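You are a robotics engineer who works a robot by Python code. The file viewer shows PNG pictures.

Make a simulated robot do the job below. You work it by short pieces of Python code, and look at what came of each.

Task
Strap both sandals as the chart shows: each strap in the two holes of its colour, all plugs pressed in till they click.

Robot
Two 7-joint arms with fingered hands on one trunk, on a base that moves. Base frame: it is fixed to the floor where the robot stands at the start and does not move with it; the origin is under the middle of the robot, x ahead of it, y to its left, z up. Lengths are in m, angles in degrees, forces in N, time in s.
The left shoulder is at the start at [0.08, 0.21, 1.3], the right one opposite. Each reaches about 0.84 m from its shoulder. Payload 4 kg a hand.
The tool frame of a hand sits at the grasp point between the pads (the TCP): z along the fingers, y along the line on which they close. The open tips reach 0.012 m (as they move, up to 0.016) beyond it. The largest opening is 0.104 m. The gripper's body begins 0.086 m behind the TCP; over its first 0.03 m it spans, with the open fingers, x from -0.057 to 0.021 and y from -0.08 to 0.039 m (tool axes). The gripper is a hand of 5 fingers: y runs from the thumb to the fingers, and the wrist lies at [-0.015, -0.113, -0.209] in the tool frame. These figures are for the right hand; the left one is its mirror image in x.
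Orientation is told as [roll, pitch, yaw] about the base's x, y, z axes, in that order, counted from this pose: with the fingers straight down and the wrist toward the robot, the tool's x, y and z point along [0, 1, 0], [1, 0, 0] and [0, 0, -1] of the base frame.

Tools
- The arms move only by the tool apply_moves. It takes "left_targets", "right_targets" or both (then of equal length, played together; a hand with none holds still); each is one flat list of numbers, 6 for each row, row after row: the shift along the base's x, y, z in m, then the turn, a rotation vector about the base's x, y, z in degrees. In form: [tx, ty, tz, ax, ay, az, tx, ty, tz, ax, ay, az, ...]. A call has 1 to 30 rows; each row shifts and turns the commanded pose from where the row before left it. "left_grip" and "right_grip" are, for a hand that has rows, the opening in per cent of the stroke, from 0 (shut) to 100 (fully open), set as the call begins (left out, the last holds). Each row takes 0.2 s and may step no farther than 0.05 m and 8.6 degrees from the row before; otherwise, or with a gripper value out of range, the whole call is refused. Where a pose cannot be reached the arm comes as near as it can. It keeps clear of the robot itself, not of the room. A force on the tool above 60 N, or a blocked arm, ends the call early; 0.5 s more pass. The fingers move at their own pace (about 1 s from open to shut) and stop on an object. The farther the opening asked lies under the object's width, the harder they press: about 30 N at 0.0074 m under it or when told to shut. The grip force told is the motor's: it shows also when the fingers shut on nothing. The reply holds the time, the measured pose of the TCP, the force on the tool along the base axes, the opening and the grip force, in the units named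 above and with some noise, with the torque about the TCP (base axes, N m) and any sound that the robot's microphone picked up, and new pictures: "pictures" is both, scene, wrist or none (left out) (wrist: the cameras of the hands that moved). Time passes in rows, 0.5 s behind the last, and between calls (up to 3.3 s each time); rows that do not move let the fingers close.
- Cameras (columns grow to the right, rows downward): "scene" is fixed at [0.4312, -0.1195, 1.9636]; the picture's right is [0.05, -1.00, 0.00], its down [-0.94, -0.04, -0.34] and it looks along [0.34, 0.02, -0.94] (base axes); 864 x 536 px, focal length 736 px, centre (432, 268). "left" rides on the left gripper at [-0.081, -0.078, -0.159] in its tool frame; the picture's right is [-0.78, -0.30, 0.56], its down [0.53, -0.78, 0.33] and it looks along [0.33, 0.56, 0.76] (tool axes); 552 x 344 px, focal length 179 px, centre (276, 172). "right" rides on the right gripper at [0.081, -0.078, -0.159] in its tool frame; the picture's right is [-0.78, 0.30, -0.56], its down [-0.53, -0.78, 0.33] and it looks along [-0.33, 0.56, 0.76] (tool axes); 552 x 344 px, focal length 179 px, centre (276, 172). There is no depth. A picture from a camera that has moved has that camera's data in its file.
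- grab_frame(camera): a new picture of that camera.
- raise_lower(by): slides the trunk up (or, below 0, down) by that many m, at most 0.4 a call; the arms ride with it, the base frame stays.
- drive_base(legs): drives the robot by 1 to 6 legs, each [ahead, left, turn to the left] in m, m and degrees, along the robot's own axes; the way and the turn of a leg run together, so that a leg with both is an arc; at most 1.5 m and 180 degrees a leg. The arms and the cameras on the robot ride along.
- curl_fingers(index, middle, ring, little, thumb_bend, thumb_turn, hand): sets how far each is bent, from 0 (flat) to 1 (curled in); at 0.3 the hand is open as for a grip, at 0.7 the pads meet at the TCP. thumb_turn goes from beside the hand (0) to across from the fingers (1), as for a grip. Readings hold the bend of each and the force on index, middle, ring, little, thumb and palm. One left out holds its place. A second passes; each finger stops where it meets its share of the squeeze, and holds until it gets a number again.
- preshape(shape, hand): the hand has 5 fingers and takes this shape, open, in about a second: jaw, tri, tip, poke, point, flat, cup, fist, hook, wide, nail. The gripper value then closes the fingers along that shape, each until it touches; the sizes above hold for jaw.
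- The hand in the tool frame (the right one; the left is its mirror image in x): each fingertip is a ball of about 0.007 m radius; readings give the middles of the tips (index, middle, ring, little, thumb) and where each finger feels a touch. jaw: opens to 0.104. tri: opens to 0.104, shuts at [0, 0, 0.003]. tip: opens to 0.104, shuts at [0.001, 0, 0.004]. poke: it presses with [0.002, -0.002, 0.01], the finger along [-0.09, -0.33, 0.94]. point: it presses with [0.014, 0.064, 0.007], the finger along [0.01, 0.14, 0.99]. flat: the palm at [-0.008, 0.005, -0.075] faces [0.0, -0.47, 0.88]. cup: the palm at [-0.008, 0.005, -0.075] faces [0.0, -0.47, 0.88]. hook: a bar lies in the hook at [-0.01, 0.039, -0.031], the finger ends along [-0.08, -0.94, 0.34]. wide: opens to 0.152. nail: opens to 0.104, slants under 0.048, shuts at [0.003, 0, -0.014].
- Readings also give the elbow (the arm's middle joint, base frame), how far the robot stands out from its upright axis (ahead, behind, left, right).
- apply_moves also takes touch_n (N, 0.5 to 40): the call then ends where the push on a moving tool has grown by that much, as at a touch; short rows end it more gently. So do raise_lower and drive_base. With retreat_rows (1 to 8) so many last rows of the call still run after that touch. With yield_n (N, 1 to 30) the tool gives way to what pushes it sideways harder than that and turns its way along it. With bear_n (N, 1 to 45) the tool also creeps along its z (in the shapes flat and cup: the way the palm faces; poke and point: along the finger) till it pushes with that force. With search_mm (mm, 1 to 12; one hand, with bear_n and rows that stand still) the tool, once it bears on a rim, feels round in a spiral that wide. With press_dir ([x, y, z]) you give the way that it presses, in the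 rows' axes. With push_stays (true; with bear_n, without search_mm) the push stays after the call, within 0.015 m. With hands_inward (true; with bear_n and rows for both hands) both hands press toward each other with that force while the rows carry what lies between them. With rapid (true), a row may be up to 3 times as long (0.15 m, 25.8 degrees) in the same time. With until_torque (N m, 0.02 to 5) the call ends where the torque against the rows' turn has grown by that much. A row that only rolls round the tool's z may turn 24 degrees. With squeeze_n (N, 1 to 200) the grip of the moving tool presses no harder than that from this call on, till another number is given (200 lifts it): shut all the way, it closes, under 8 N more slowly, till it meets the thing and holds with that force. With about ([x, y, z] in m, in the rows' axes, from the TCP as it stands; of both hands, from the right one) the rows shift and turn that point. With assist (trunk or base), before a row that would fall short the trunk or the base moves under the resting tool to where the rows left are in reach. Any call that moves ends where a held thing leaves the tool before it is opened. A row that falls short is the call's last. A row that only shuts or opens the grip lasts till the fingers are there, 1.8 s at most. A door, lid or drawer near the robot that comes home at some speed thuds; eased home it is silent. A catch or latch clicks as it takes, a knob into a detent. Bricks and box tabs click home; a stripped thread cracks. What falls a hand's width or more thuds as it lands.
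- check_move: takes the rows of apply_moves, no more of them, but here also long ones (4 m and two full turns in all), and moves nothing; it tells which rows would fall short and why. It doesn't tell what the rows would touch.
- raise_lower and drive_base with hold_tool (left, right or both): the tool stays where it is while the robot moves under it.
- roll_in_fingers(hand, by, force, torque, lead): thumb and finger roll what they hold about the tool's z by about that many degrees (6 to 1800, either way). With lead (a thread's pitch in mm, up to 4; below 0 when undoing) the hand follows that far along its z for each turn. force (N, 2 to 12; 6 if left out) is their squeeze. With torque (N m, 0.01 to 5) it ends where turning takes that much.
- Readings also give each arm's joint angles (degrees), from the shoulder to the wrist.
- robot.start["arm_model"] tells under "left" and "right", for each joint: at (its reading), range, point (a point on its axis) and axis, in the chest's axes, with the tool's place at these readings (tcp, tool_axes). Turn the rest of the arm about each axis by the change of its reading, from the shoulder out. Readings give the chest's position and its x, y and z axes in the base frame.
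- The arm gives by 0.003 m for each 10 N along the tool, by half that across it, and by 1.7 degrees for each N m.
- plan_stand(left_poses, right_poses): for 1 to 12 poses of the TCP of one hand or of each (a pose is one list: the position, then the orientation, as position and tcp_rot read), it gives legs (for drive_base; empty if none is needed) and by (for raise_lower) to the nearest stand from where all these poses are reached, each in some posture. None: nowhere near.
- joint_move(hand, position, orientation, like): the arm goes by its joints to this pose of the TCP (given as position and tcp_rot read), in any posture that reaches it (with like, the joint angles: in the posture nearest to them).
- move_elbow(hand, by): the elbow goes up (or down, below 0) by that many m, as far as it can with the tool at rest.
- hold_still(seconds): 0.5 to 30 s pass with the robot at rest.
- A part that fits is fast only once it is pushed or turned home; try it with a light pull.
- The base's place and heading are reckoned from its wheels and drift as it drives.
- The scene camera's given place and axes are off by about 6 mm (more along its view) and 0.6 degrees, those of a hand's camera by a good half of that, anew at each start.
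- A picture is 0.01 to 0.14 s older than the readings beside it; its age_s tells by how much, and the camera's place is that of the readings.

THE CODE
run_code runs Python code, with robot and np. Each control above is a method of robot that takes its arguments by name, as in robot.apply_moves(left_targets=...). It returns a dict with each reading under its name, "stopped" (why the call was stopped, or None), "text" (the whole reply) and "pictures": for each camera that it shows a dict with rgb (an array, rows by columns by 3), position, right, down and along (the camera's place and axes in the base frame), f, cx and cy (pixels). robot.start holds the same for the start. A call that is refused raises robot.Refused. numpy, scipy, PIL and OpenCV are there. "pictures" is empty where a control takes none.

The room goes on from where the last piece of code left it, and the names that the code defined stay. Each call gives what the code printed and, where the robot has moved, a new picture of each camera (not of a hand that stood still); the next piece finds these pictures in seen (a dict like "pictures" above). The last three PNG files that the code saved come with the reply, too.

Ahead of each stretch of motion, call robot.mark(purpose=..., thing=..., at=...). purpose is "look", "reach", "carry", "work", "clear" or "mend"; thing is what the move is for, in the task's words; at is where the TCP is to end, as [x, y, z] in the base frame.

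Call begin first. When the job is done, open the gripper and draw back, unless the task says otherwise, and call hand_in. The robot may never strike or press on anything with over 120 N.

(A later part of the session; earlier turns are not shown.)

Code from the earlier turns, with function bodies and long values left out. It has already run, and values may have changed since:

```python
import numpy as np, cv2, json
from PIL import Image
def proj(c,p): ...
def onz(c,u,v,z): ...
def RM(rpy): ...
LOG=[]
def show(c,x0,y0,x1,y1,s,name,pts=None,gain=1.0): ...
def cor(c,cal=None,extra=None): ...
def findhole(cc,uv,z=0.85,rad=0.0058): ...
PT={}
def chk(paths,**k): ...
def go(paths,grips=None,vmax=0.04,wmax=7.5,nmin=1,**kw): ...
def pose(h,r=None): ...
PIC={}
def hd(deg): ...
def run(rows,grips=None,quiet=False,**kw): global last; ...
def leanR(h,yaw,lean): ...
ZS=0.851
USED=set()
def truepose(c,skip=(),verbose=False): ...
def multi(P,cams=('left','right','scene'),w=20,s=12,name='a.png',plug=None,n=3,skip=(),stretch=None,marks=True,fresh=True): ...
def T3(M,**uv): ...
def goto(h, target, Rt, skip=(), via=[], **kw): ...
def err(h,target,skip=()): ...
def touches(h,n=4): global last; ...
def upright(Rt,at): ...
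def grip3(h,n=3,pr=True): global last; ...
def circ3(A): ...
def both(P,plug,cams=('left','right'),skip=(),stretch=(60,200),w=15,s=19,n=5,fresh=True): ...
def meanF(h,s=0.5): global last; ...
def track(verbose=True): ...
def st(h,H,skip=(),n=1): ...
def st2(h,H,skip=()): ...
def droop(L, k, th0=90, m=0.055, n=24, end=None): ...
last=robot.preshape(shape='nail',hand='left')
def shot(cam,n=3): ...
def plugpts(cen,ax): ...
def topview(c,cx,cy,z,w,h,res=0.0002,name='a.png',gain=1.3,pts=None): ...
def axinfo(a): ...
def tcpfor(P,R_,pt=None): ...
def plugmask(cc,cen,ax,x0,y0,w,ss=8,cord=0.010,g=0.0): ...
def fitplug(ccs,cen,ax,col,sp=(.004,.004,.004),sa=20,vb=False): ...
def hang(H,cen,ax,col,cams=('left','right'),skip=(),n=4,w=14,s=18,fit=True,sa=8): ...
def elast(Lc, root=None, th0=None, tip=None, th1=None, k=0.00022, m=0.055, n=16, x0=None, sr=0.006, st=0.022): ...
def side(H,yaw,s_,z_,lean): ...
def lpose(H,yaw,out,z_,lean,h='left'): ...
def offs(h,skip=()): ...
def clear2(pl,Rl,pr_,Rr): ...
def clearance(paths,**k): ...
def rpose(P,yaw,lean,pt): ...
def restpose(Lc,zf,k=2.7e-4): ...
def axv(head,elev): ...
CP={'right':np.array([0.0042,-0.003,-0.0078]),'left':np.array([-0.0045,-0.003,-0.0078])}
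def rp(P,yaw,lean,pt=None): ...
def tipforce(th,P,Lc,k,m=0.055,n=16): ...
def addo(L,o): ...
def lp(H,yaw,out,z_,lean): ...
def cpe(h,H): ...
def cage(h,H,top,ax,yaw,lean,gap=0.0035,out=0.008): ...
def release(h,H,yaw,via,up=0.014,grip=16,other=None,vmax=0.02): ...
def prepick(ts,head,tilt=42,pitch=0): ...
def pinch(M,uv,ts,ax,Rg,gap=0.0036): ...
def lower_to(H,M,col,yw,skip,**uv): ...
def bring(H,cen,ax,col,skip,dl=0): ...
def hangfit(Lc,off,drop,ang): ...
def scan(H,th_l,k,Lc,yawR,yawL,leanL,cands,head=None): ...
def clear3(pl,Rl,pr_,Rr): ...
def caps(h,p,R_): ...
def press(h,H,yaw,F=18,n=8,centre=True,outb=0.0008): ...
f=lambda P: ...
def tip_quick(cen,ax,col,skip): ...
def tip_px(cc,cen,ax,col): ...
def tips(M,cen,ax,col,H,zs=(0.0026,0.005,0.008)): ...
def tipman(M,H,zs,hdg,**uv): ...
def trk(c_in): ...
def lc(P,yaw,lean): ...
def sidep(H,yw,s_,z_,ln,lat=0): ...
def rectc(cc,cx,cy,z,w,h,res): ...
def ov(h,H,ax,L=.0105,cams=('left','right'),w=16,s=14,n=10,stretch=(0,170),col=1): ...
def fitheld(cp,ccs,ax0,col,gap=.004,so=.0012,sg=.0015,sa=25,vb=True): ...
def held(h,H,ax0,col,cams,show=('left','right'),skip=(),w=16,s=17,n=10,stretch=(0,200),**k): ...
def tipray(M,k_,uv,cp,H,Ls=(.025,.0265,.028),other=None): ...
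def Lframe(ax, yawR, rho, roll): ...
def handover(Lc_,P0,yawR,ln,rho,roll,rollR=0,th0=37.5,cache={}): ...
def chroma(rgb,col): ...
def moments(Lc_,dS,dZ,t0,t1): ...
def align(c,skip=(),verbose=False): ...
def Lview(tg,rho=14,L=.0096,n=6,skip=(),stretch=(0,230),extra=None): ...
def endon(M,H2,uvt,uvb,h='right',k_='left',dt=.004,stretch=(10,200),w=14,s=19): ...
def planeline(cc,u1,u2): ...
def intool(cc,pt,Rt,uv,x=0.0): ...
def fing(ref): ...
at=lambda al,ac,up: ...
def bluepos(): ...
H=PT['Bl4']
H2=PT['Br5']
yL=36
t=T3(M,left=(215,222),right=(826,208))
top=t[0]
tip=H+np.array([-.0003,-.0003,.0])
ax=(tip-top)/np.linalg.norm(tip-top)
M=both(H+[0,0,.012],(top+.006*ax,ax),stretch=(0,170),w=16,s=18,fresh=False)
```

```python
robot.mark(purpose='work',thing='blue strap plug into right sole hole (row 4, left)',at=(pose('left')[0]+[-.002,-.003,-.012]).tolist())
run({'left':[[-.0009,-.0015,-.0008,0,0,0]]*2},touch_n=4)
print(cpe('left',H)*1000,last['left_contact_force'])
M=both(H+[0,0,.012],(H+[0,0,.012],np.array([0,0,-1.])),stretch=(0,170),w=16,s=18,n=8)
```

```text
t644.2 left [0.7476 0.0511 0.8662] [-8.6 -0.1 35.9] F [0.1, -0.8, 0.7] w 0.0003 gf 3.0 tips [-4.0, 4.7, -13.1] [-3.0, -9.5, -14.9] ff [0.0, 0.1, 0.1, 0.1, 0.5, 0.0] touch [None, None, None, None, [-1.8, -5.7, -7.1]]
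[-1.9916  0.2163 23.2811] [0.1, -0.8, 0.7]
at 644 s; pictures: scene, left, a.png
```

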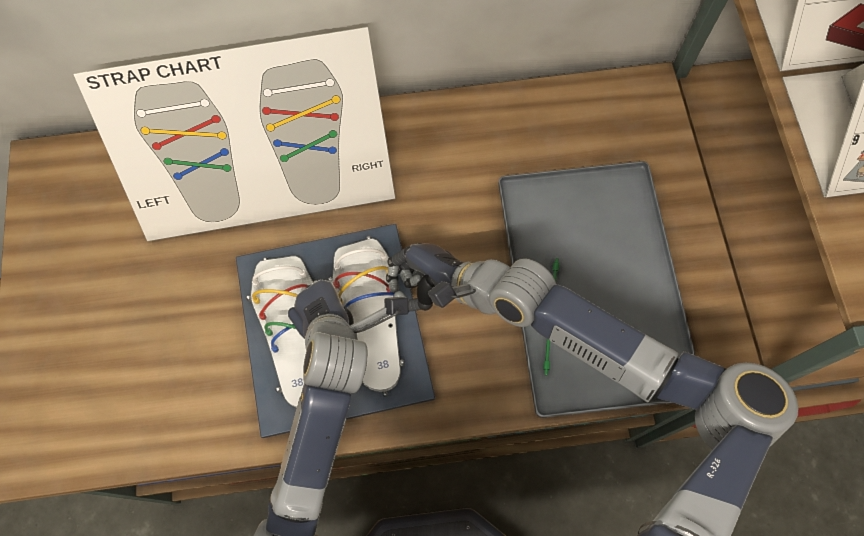

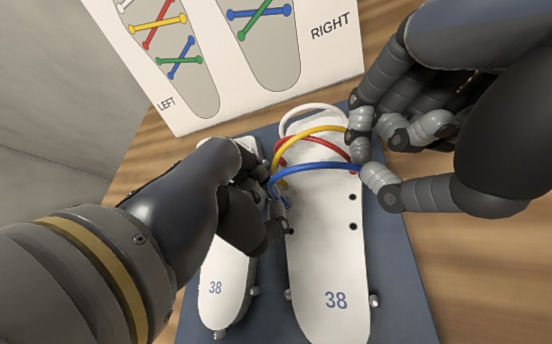

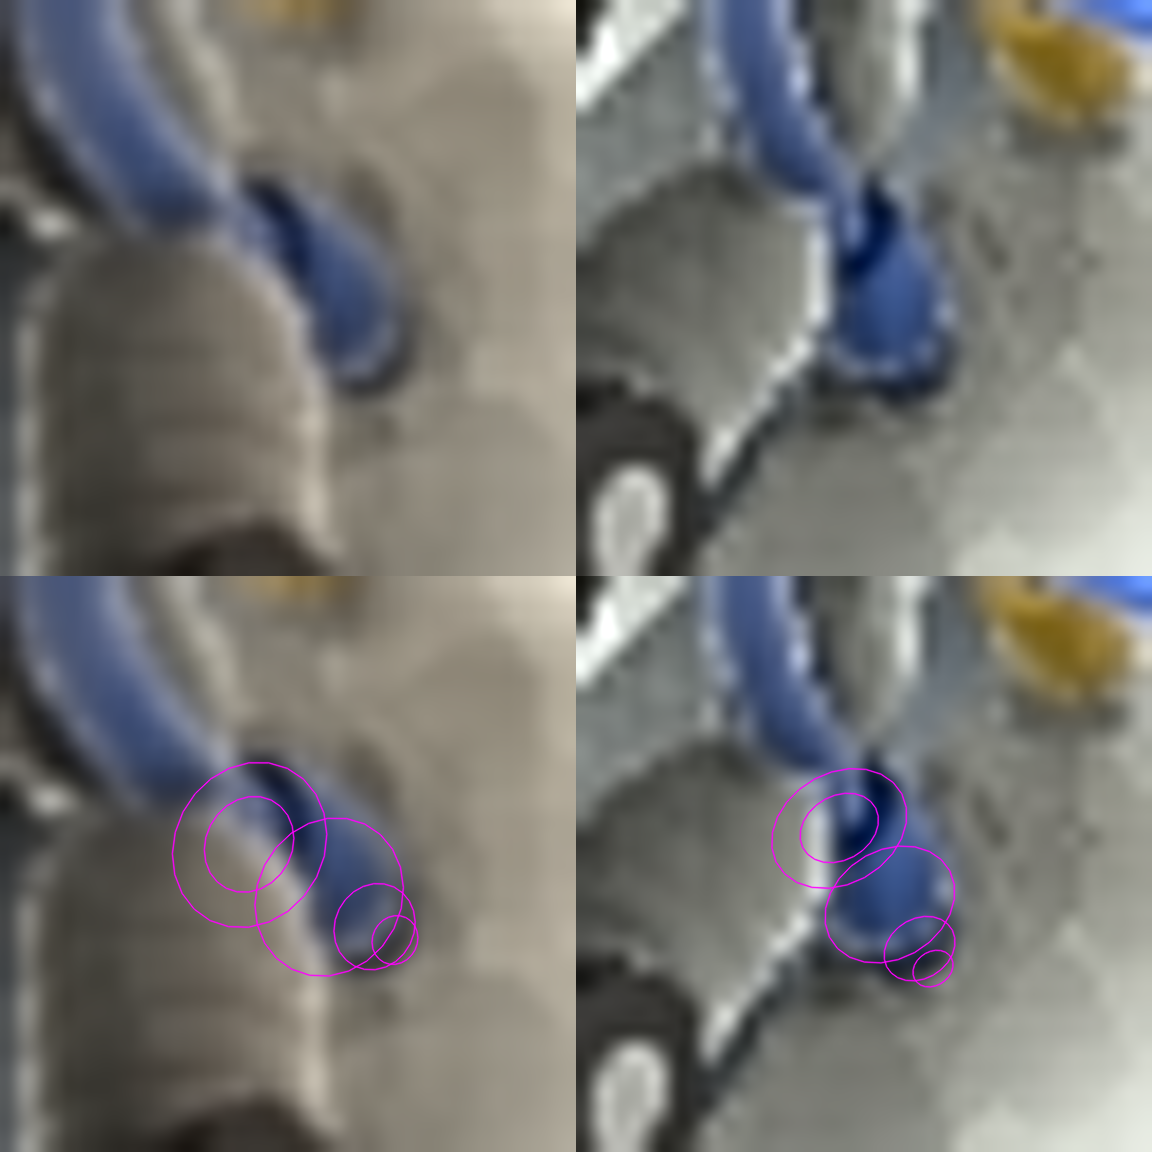

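```python
r=run({'left':[[0]*6]*9},bear_n=20,press_dir=[0,0,-1]);print('cord point-H',(cpe('left',H)*1000).round(1),'F',last['left_contact_force'],r.get('heard'))
M=both(H+[0,0,.008],(H+[0,0,.006],np.array([0,0,-1.])),stretch=(0,170),w=16,s=18,n=8)
```

```text
t646.1 left [0.7464 0.0522 0.855 ] [-9.2 -0.8 35.9] F [-1.96, 1.04, 12.3] w 0.0024 gf 3.2 tips [-3.4, 5.1, -14.4] [-2.5, -9.8, -16.4] ff [5.3, 0.0, 0.0, 0.0, 13.2, 0.0] touch [[-3.6, -0.4, -8.8], None, None, None, [-2.4, -4.1, -9.0]]
   >>  {'heard': 'snap'}
cord point-H [-1.7  1.  12.2] F [-2.1, -0.4, 20.3] snap
(right: not aligned)
(right: not aligned)
at 646 s; pictures: scene, left, a.png
```

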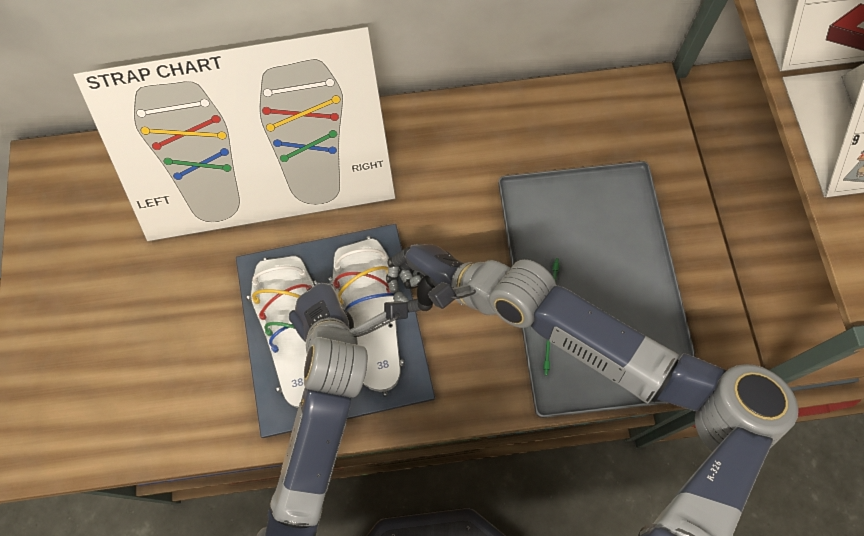

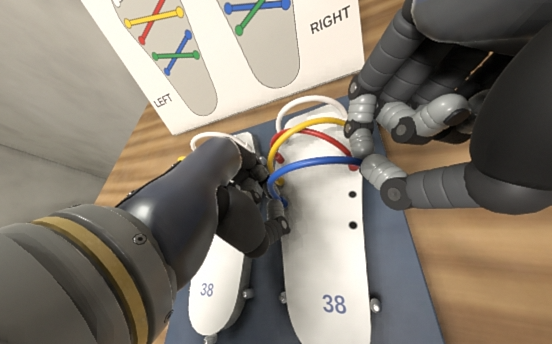

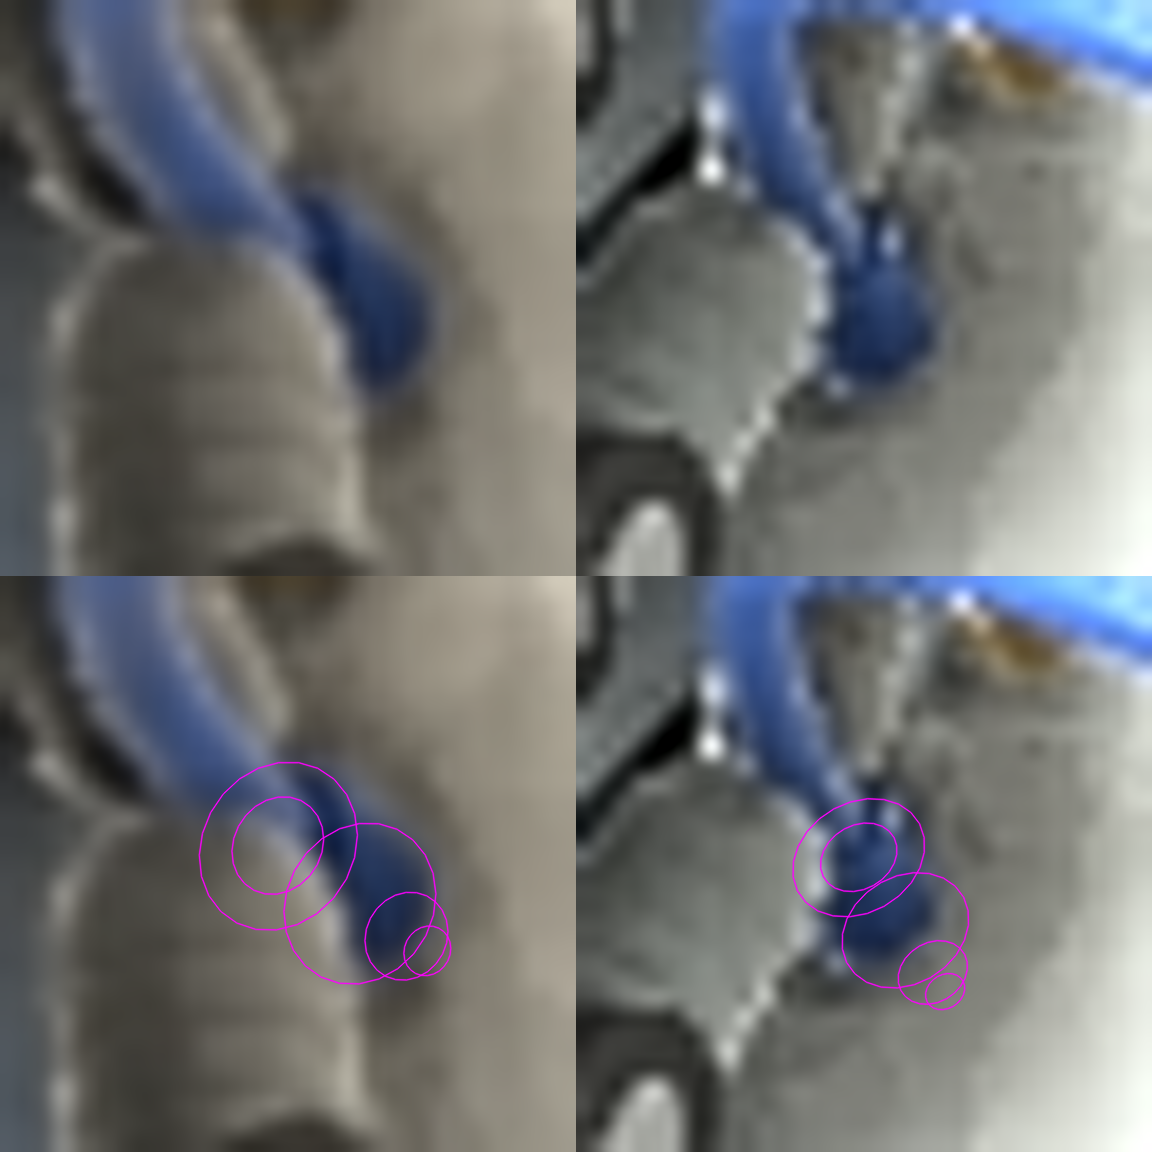

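```python
USED.add('Bl4')
print(CP)
print(last['right_joint_angles'] if 'right_joint_angles' in last else [k_ for k_ in last])
```

```text
{'right': array([ 0.0042, -0.003 , -0.0078]), 'left': array([-0.0045, -0.003 , -0.0078])}
['stopped', 'text', 't', 'left_position', 'left_tcp_rot', 'left_contact_force', 'left_mean force', 'left_ft_torque', 'left_gripper_width', 'left_gripper_force', 'left_shape', 'left_bend', 'left_finger forces', 'left_fingertips', 'left_touch', 'left_joint angles', 'left_elbow', 'right_position', 'right_tcp_rot', 'right_contact_force', 'right_mean force', 'right_ft_torque', 'right_gripper_width', 'right_gripper_force', 'right_shape', 'right_bend', 'right_finger forces', 'right_fingertips', 'right_touch', 'right_joint angles', 'right_elbow', "left joints allow a turn about the tool's z of", 'trunk travel left (down, up)', 'robot x, y, heading', 'stands out', 'chest position', 'chest axes', 'heard', 'pictures']
at 646 s; pictures: none, as the robot has not moved
```

```python
p,Rc=pose('left');p=p+[0,0,.013];od=hd(yL+90)
Lsb=lc(np.array([0.725,0.13,0.958]),10,12)
pl=[(p+.004*od+[0,0,.002],Rc),(p+.013*od+[0,0,.018],Rc),(p+.022*od+[0,0,.066],Rc),Lsb]
y2=-2
R2=RM([42,3,y2]);tgt=(tcpfor(H2+[-.003,.004,.042],R2,CP['right']),R2)
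pr0=pose('right')
prr=[(pr0[0]+[0,0,.001],pr0[1]),tgt]
print(tgt[0],pr0[0])
chk({'left':[(p,Rc)]+pl,'right':prr});print(clearance({'left':[(p,Rc)]+pl,'right':prr}))
print(last['right_joint angles'],last['right_elbow'],last['right_fingertips'],last['right_gripper_width'])
```

```text
[ 0.7406 -0.0186  0.8842] [ 0.7727 -0.0272  0.9032]
left 7 rows; model err 0.0 q end [  -2.   33.    7.  104.    9. -100.    4.] elbow [0.42 0.11 0.92]
right 7 rows; model err 0.0 q end [ 38.  37. -79. 101.  20. -57.  82.] elbow [ 0.5  -0.42  0.94]
every row is in reach
left fingertips at the last pose, as now bent (base frame): [[0.733, 0.132, 0.954], [0.722, 0.151, 0.989], [0.717, 0.167, 0.993], [0.714, 0.179, 0.996], [0.718, 0.131, 0.956]]
right fingertips at the last pose, as now bent (base frame): [[0.746, -0.024, 0.895], [0.737, -0.06, 0.917], [0.734, -0.077, 0.912], [0.732, -0.089, 0.909], [0.731, -0.025, 0.896]]
[0.038 0.031 0.025 0.032 0.048 0.069 0.095 0.109]
[38.5, 69.3, -93.9, 84.5, 82.6, -33.4, 38.0] [0.5925, -0.4724, 1.0762] [[0.0041, 0.0053, -0.013], [-0.0096, -0.0044, -0.0533], [-0.0249, -0.006, -0.0608], [-0.0371, -0.0071, -0.0665], [0.0033, -0.0104, -0.0149]] 0.0001
at 646 s; pictures: scene
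```

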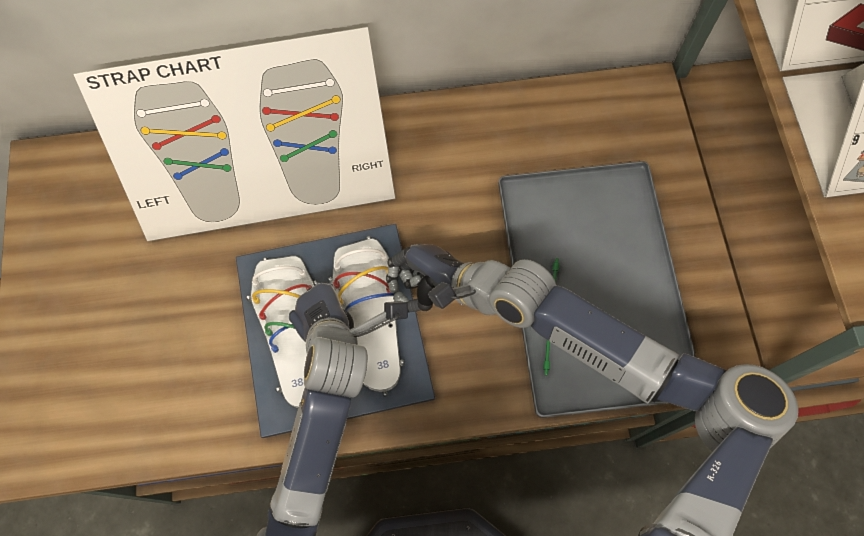

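```python
robot.mark(purpose='work',thing='blue strap plug (light pull check)',at=(pose('left')[0]+[0,0,.004]).tolist())
run({'left':[[0,0,.006,0,0,0]]*2+[[0,0,.001,0,0,0]]},quiet=True);print('pull: cord point-H',(cpe('left',H)*1000).round(1),'F',last['left_contact_force'])
p,Rc=pose('left')
pl=[(p+.004*od+[0,0,.002],Rc),(p+.013*od+[0,0,.018],Rc),(p+.022*od+[0,0,.066],Rc),Lsb]
robot.mark(purpose='carry',thing='blue strap second plug to right sole hole (row 5, right)',at=tgt[0].tolist())
go({'left':pl,'right':prr},grips={'left':16},vmax=.02,wmax=4)
track();H2=PT['Br5'];print(H2,cpe('right',H2)*1000)
M=multi(H2+[0,0,.025],cams=('left','right'),n=10,w=22,s=13,marks=False,stretch=(0,200))
show(M['left'],140,60,500,300,3,'b.png')
```

```text
pull: cord point-H [-1.5  0.9 13.8] F [-0.5, 0.4, 2.1]
t649.7 left [0.7272 0.1338 0.9504] [-12.2   0.2   9.9] F [-0.7, -0.4, -0.1] w 0.0165 gf 0.0 tips [-2.9, 16.5, -13.2] [-1.9, -16.3, -14.7] ff [0.1, 0.0, 0.0, 0.0, 0.1, 0.1] touch None
t649.7 right [ 0.7432 -0.0188  0.8849] [42.1  3.  -2.1] F [0.3, -0.5, -0.7] w 0.0001 gf 2.9 tips [4.1, 5.3, -13.0] [3.3, -10.4, -14.9] ff [0.0, 0.0, 0.0, 0.0, 0.4, 0.0] touch [None, None, None, None, [-1.1, -6.4, -5.5]]
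A not seen
B not seen

(right: not aligned)
[ 0.741  -0.0246  0.851 ] [ 0.0155  3.8078 42.6727]
(right: not aligned)
at 650 s; pictures: scene, right, left, a.png, b.png
```

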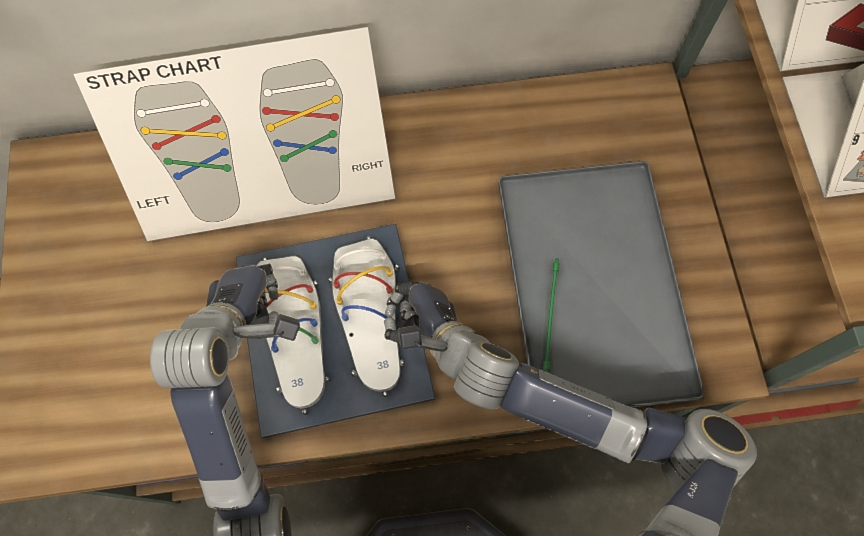

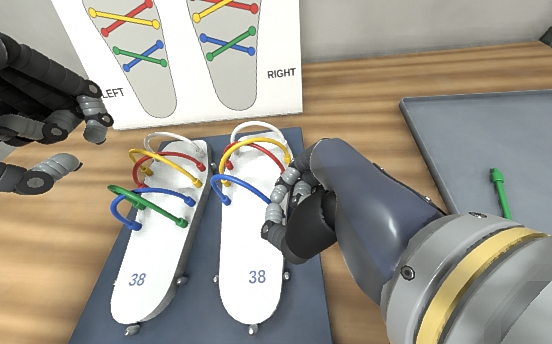

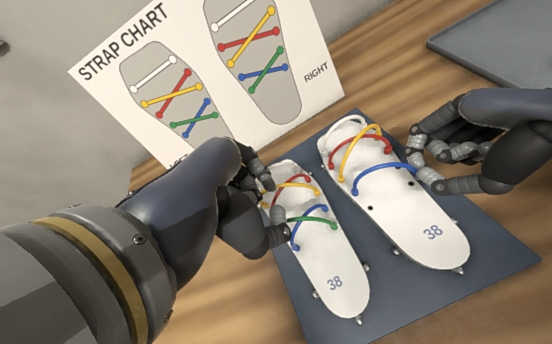

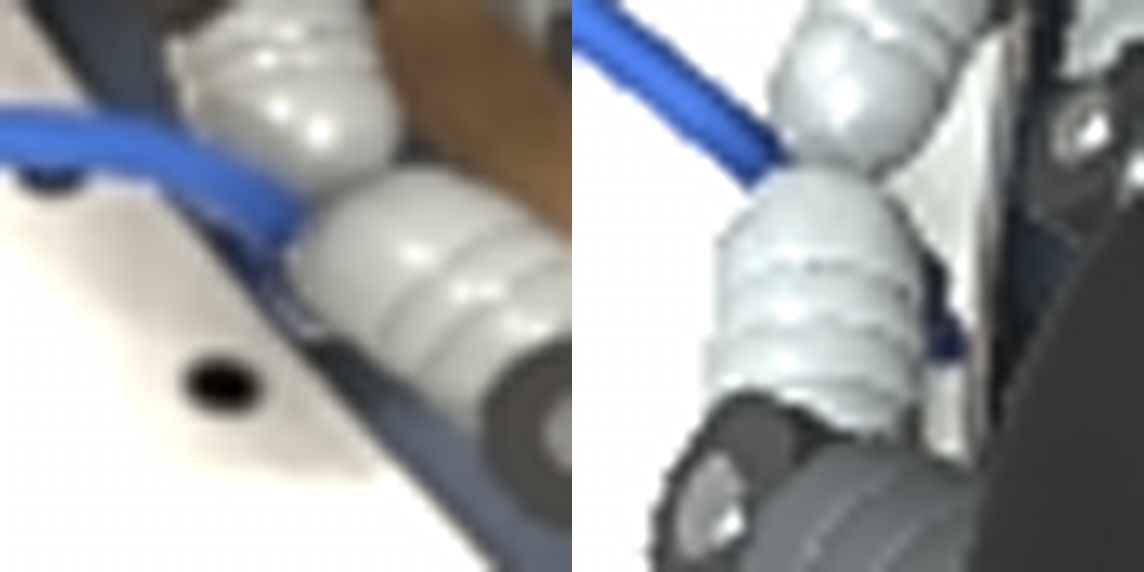

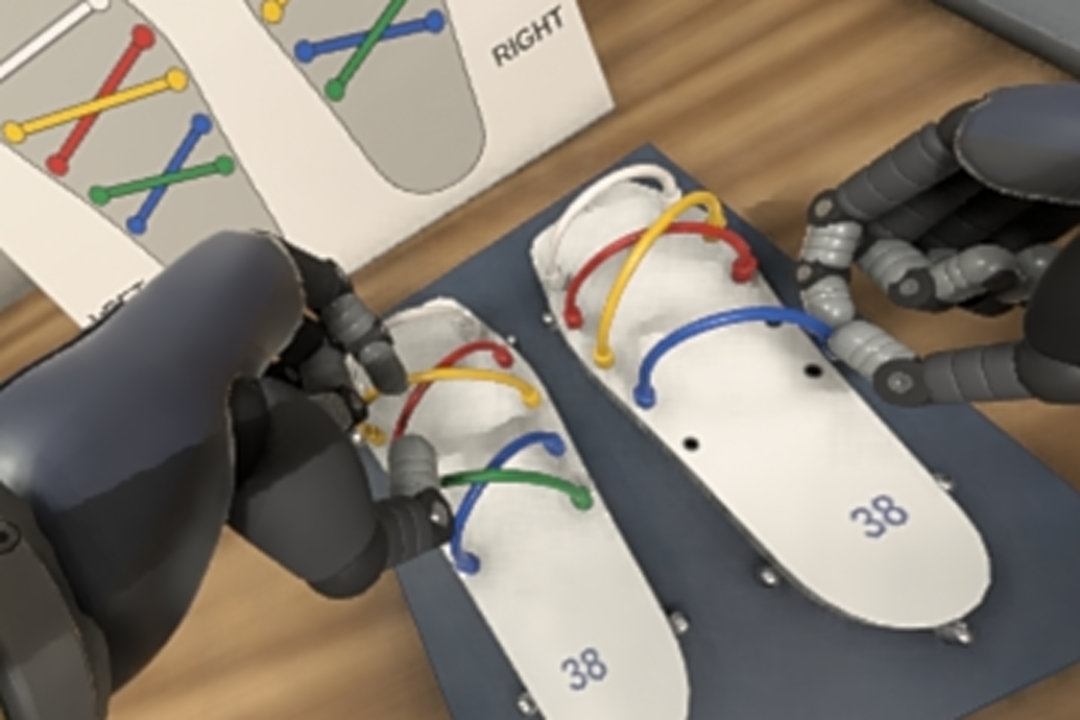

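```python
M=multi(H2+[0,-.003,.028],cams=('left','right','scene'),n=14,w=13,s=19,marks=False,stretch=(0,140))
print({k_:(M[k_]['off'],M[k_]['crop']) for k_ in M})
for k_ in M:
    print(k_,[((proj(M[k_],P_)-M[k_]['crop'][:2])*19+[M[k_]['off'],0]).round() for P_ in (H2,H2+cpe('right',H2))])
cc=cor(PIC['scene'])
for n_ in ('Bl5','Br4','Br5'):
    u0=proj(cc,PT[n_]);print(n_,findhole(cc,u0,ZS),u0)
u,mx,dia,q=findhole(cc,proj(cc,PT['Bl5']),ZS);print((onz(cc,*u,ZS)-PT['Bl5'])*1000)
```

```text
(right: not aligned)
{'left': (0, (406, 161, 19)), 'right': (494, (267, 198, 19)), 'scene': (988, (378, 307, 19))}
(right: not aligned)
left [array([100., 431.]), array([199., 185.])]
(right: not aligned)
right [array([744., 421.]), array([591., 131.])]
(right: not aligned)
scene [array([1226.,  352.]), array([1144.,  205.])]
Bl5 (array([351.3148, 334.8171]), np.float32(225.17633), np.float64(0.005691048314607837), np.float32(0.0227203)) [351.3955 334.7313]
Br4 (array([391.3554, 302.9437]), np.float32(87.32684), np.float64(0.007998767850296814), np.float32(0.9112253)) [389.6364 308.1525]
Br5 (array([398.0411, 324.261 ]), np.float32(20.21016), np.float64(0.008151514505959386), np.float32(2.8967252)) [390.5044 325.5508]
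[-0.1438  0.1122  0.    ]
at 650 s; pictures: a.png
```

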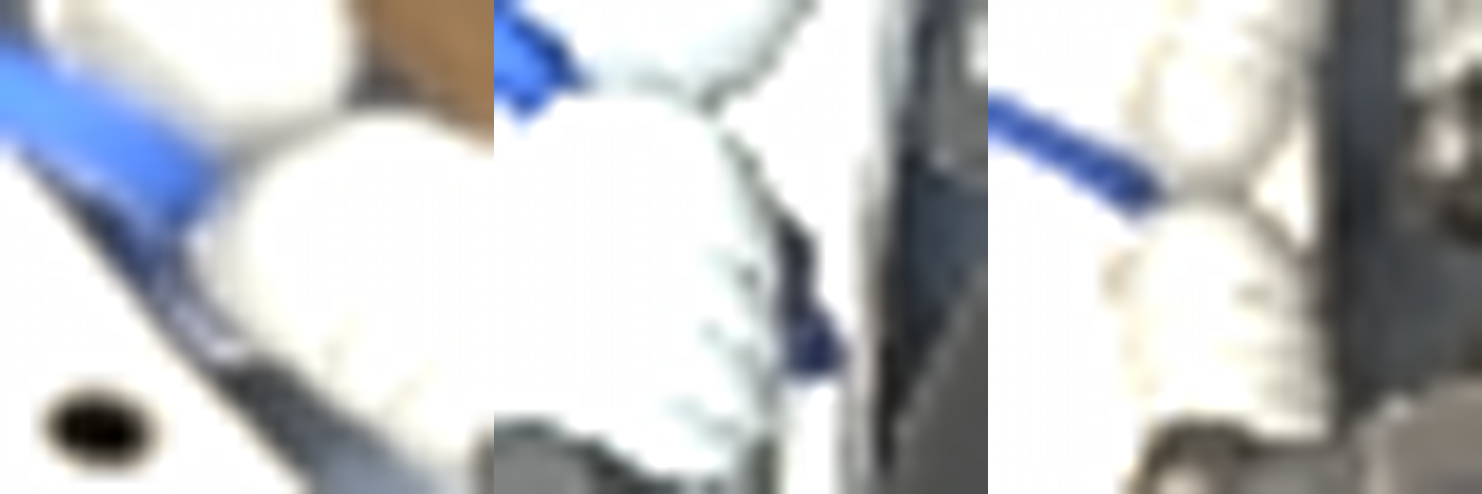

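```python
cp=H2+cpe('right',H2)
o=tipray(M,'right',(817,360),cp,H2,Ls=(.024,.0255,.027,.0285),other='left')
tip,ax=o[2]
pt,Rt=truepose(PIC['right']);print('tool',Rt.T@ax)
M=both(H2+[0,-.003,.028],(tip-.016*ax,ax),cams=('left','right'),stretch=(0,160),w=14,s=19,fresh=False)
```

```text
(right: not aligned)
0.024 tip-H [-2.5 -7.2 21.5] heading -103 elev -62 [322. 307.]
0.0255 tip-H [-1.9 -6.8 19.6] heading -100 elev -65 [303. 311.]
0.027 tip-H [-1.2 -6.5 17.8] heading -97 elev -67 [285. 316.]
0.0285 tip-H [-0.7 -6.3 16. ] heading -94 elev -69 [267. 320.]
(right: not aligned)
tool [-0.9043  0.0161  0.4266]
(right: not aligned)
(right: not aligned)
at 650 s; pictures: a.png
```

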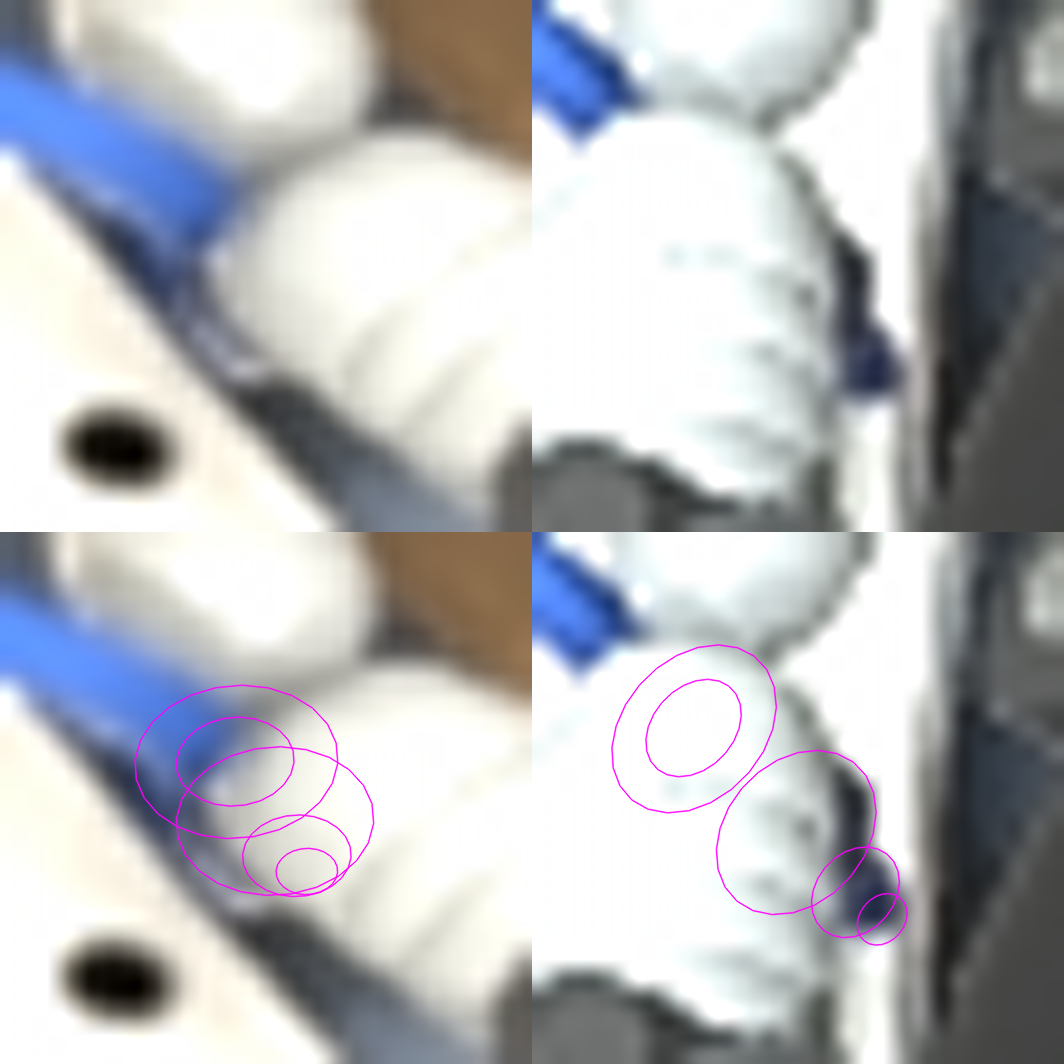

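```python
tip=H2+np.array([-.0014,-.006,.0174]);tip_tool=Rt.T@(tip-pt);a_tool=Rt.T@ax
d=H2+[0,.0008,.003]-tip
p,Rc=pose('right')
robot.mark(purpose='carry',thing='blue strap second plug to right sole hole (row 5, right)',at=(p+d).tolist())
go({'right':[(p+d,Rc)]},vmax=.008)
pt,Rt=truepose(PIC['right']);tip=pt+Rt@tip_tool;ax=Rt@a_tool;print('tip-H2',(tip-H2)*1000,'cp',cpe('right',H2)*1000)
M=both(H2+[0,0,.014],(tip-.016*ax,ax),cams=('left','right'),stretch=(0,200),w=14,s=19,n=12)
for k_ in M:
    print(k_,[((proj(M[k_],P_)-M[k_]['crop'][:2])*19+[M[k_]['off'],0]).round() for P_ in (H2,tip)])
```

```text
t650.6 right [ 0.7442 -0.0124  0.8682] [42.1  3.  -2. ] F [0.0, 0.1, 0.5] w 0.0001 gf 2.9 tips [4.1, 5.3, -13.0] [3.3, -10.4, -14.9] ff [0.1, 0.0, 0.0, 0.0, 0.9, 0.0] touch [None, None, None, None, [-1.5, -5.5, -5.7]]
(right: not aligned)
(right: not aligned)
tip-H2 [-0.381   0.431   0.6771] cp [ 1.0173 10.255  25.9445]
(left: not aligned)
(right: not aligned)
(left: not aligned)
(right: not aligned)
left [array([229., 359.]), array([227., 362.])]
right [array([836., 361.]), array([826., 361.])]
at 651 s; pictures: scene, right, a.png
```

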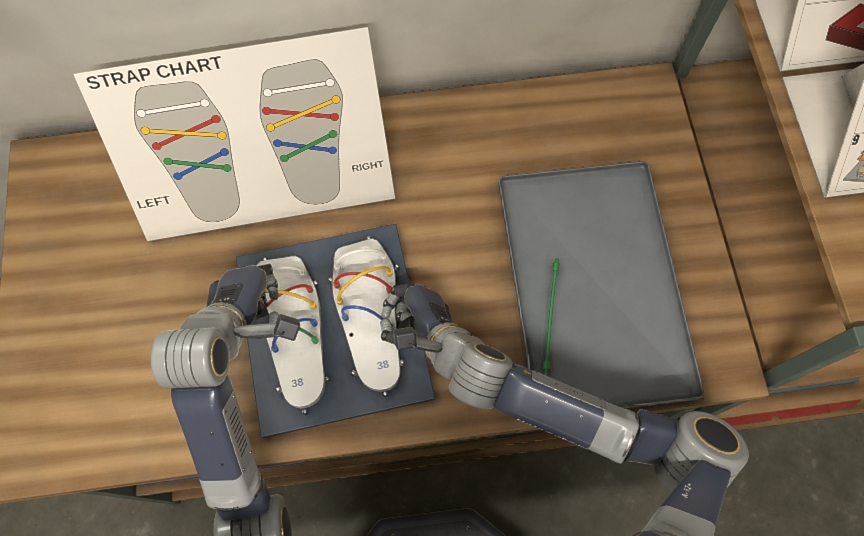

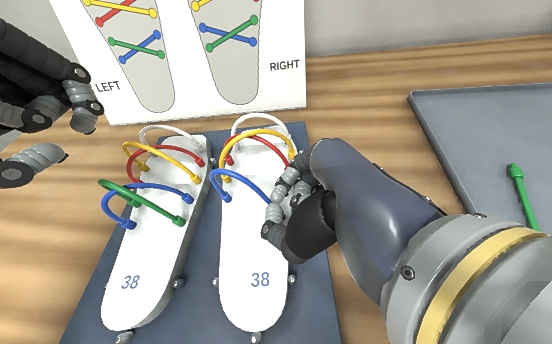

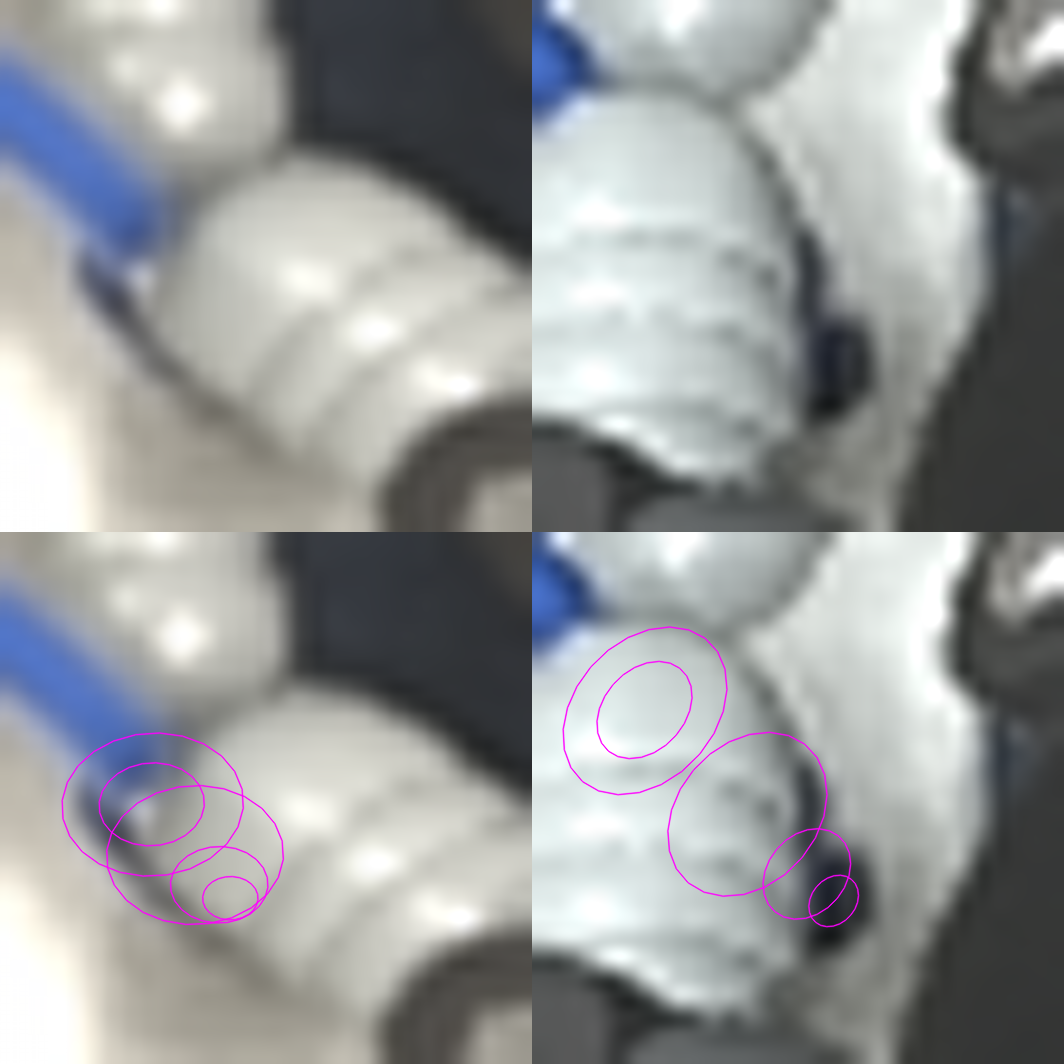

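```python
print(M['left']['crop'],proj(M['left'],H2))
robot.mark(purpose='work',thing='blue strap plug into right sole hole (row 5, right)',at=(pose('right')[0]+[0,-.001,-.004]).tolist())
run({'right':[[0,-.0003,-.0011,0,0,0]]*3},touch_n=2)
pt,Rt=truepose(PIC['right']);tip=pt+Rt@tip_tool;ax=Rt@a_tool;print('tip-H2',(tip-H2)*1000,'cp',cpe('right',H2)*1000)
M=both(H2+[0,0,.014],(tip-.016*ax,ax),cams=('left','right'),stretch=(0,200),w=14,s=19,n=12)
```

```text
(399, 165, 19) [411.0305 183.9169]
t651.9 right [ 0.7438 -0.0123  0.869 ] [42.   3.1 -2.1] F [-0.2, 0.5, 0.4] w 0.0001 gf 3.1 tips [4.1, 5.3, -13.0] [3.3, -10.4, -14.9] ff [0.0, 0.1, 0.0, 0.0, 0.3, 0.1] touch [None, None, None, None, [-0.8, -6.7, -5.8]]
   >> stopped in row 3 (right hand): the force on the tool changed by as much as was asked; the commanded pose now l {}
(right: not aligned)
(right: not aligned)
tip-H2 [-0.7611  0.4392  1.5009] cp [ 0.6641 10.2895 26.7566]
(left: not aligned)
(right: not aligned)
(left: not aligned)
(right: not aligned)
at 652 s; pictures: scene, a.png
```

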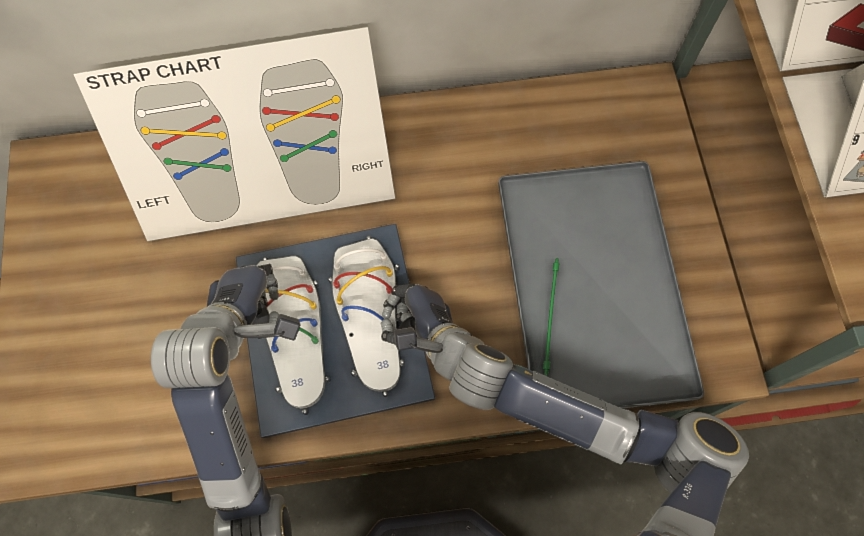

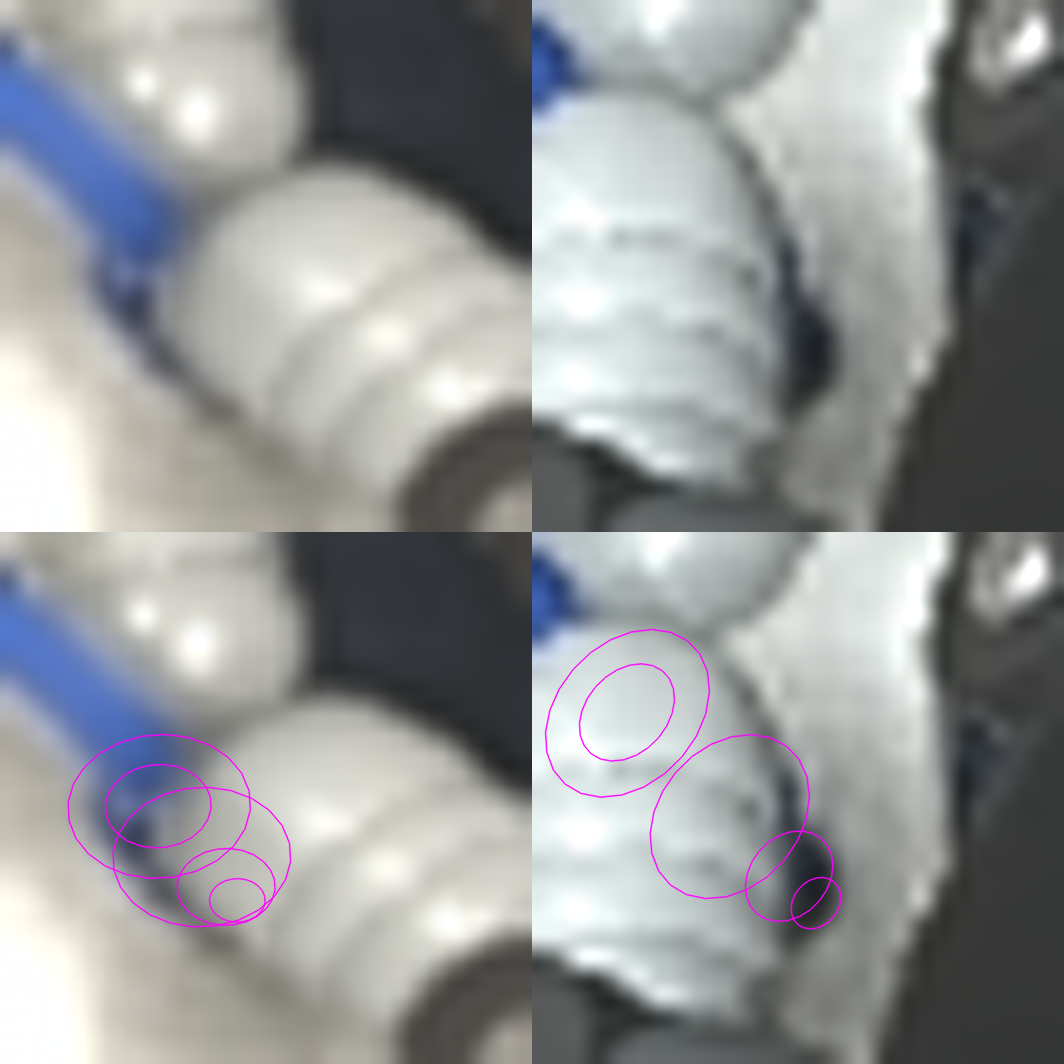

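```python
for e in LOG[-75:]:
    p=np.array(e['right_position']);
    if abs(p[1]+.02)<.035 and p[2]<.895 or (abs(p[1]-.0)<.03 and p[2]<.89):
        R_=RM(e['right_tcp_rot']);cp_=p+R_@CP['right']
        n_=min(('Br1','Br2','Br3','Br5'),key=lambda n:np.linalg.norm(PT[n][:2]-cp_[:2]))
        print(e['t'],n_,((cp_-PT[n_])*1000).round(1),e['right_tcp_rot'],e['right_contact_force'],e.get('heard'),(e['stopped'] or '')[:20])
c=M['right'];x0,y0,s=c['crop']
rgb=c['rgb'];b=(rgb[...,2]-rgb[...,0]);d=dict(c);d['rgb']=np.clip(np.dstack([b*8]*3),0,255)
i1=show(d,x0+6,y0+6,x0+24,y0+26,28,None);d['rgb']=np.clip(rgb*2.5,0,255);i2=show(d,x0+6,y0+6,x0+24,y0+26,28,None)
Image.fromarray(np.hstack([i1,i2])).save('a.png')
```

```text
556.1 Br1 [-3.6 -3.5 33.8] [42.0, 4.1, 26.2] [-0.3, 0.3, 0.0] None 
557.9 Br1 [-5.4 -0.2 26.6] [42.0, 4.1, 26.3] [-0.1, -0.2, 1.3] None 
560.2 Br1 [-0.4 -1.6 25.6] [6.9, 0.2, 23.5] [0.3, 0.7, 3.3] None 
561.1 Br1 [-1.6 -2.  26.5] [6.9, 0.1, 23.5] [-0.5, 0.2, 2.9] None 
563.0 Br1 [ 0.4 -1.3 13.7] [7.3, -0.3, 23.5] [-0.7, 0.5, 17.2] snap 
563.7 Br1 [-0.5 -2.2 17.9] [6.9, 0.2, 23.5] [0.1, 0.0, 1.0] None 
592.2 Br2 [-3.8  4.9 40.6] [41.8, 3.3, 13.8] [-0.3, 0.1, 0.2] None 
593.9 Br2 [-7.   6.3 28.9] [41.8, 3.3, 13.8] [-1.0, 0.3, 0.4] None 
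595.5 Br2 [-6.6  5.  26.7] [41.8, 3.3, 13.8] [-0.3, -0.3, -1.0] None stopped in row 5 (ri
597.5 Br2 [-3.   0.9 25.4] [8.3, 0.0, 8.5] [-0.2, 0.4, 2.7] None 
598.2 Br2 [-1.2 -3.3 25.2] [8.3, 0.0, 8.6] [0.6, 0.3, 2.3] None 
600.0 Br2 [-2.4 -1.9 12.2] [8.2, -0.3, 8.8] [-1.5, -0.5, 17.1] snap 
600.9 Br2 [-1.8 -1.  17. ] [7.9, 0.0, 8.8] [-0.2, 1.4, 3.3] None 
649.7 Br5 [-0.3  2.2 41.4] [42.0, 3.2, -2.3] [0.3, -0.5, -0.7] None 
650.6 Br5 [ 0.4 11.  26.7] [42.0, 3.3, -2.2] [0.0, 0.1, 0.5] None 
651.9 Br5 [ 0.   9.1 25.7] [41.9, 3.3, -2.2] [-0.2, 0.5, 0.4] None stopped in row 3 (ri
at 652 s; pictures: a.png
```

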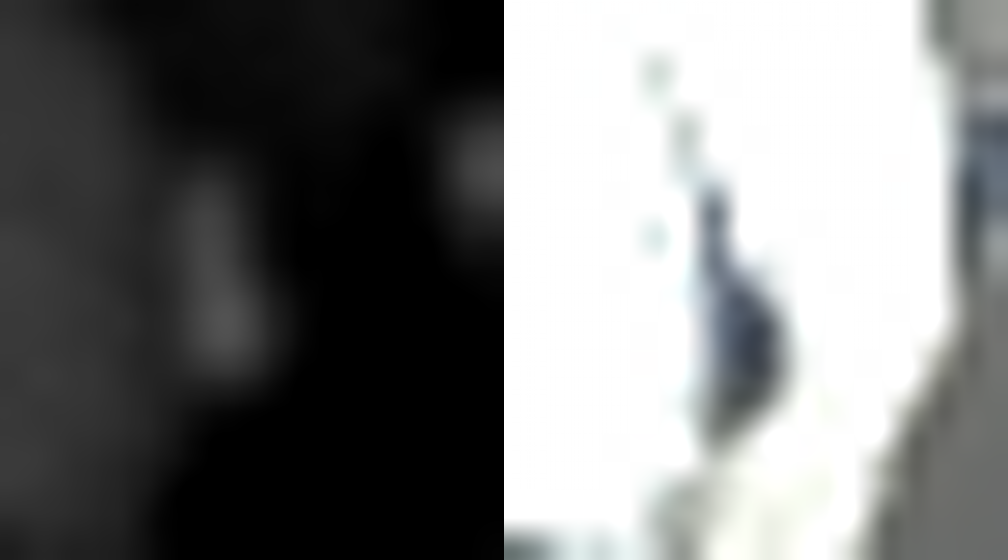

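```python
def cpo(off,rpy,H_=None):
    R_=RM(rpy);return (tcpfor((H2 if H_ is None else H_)+np.array(off)/1000,R_,CP['right']),R_)
wp=[cpo([0,7.5,24.6],[43,3,-2]),cpo([-.2,3,24.8],[40,2.5,-2]),cpo([-.4,0,24.8],[28,1.5,-2]),cpo([-.7,-2.2,24.5],[8,0,-2])]
chk({'right':wp},vmax=.006,wmax=5)
robot.mark(purpose='work',thing='blue strap plug into right sole hole (row 5, right)',at=wp[-1][0].tolist())
go({'right':wp},vmax=.006,wmax=5)
print('cp',cpe('right',H2)*1000)
M=both(H2+[0,0,.012],(H2+[0,0,.0135],np.array([0,0,-1.])),cams=('left','right'),stretch=(0,200),w=14,s=19,n=12)
```

```text
right 9 rows; model err 0.0 q end [ 15.  53. -77.  92.  17. -88.  81.] elbow [ 0.59 -0.36  1.  ]
every row is in reach
right fingertips at the last pose, as now bent (base frame): [[0.747, -0.028, 0.88], [0.738, -0.046, 0.918], [0.735, -0.063, 0.923], [0.734, -0.075, 0.927], [0.732, -0.029, 0.881]]
t654.1 right [ 0.7429 -0.0305  0.8673] [ 7.9 -0.1 -2. ] F [0.3, 0.4, 2.5] w 0.0001 gf 2.9 tips [4.1, 5.3, -13.0] [3.1, -10.4, -15.3] ff [0.0, 0.0, 0.0, 0.0, 0.1, 0.1] touch None
(right: not aligned)
cp [-0.5368 -2.6719 24.5675]
(left: not aligned)
(right: not aligned)
(left: not aligned)
(right: not aligned)
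at 654 s; pictures: scene, right, a.png
```

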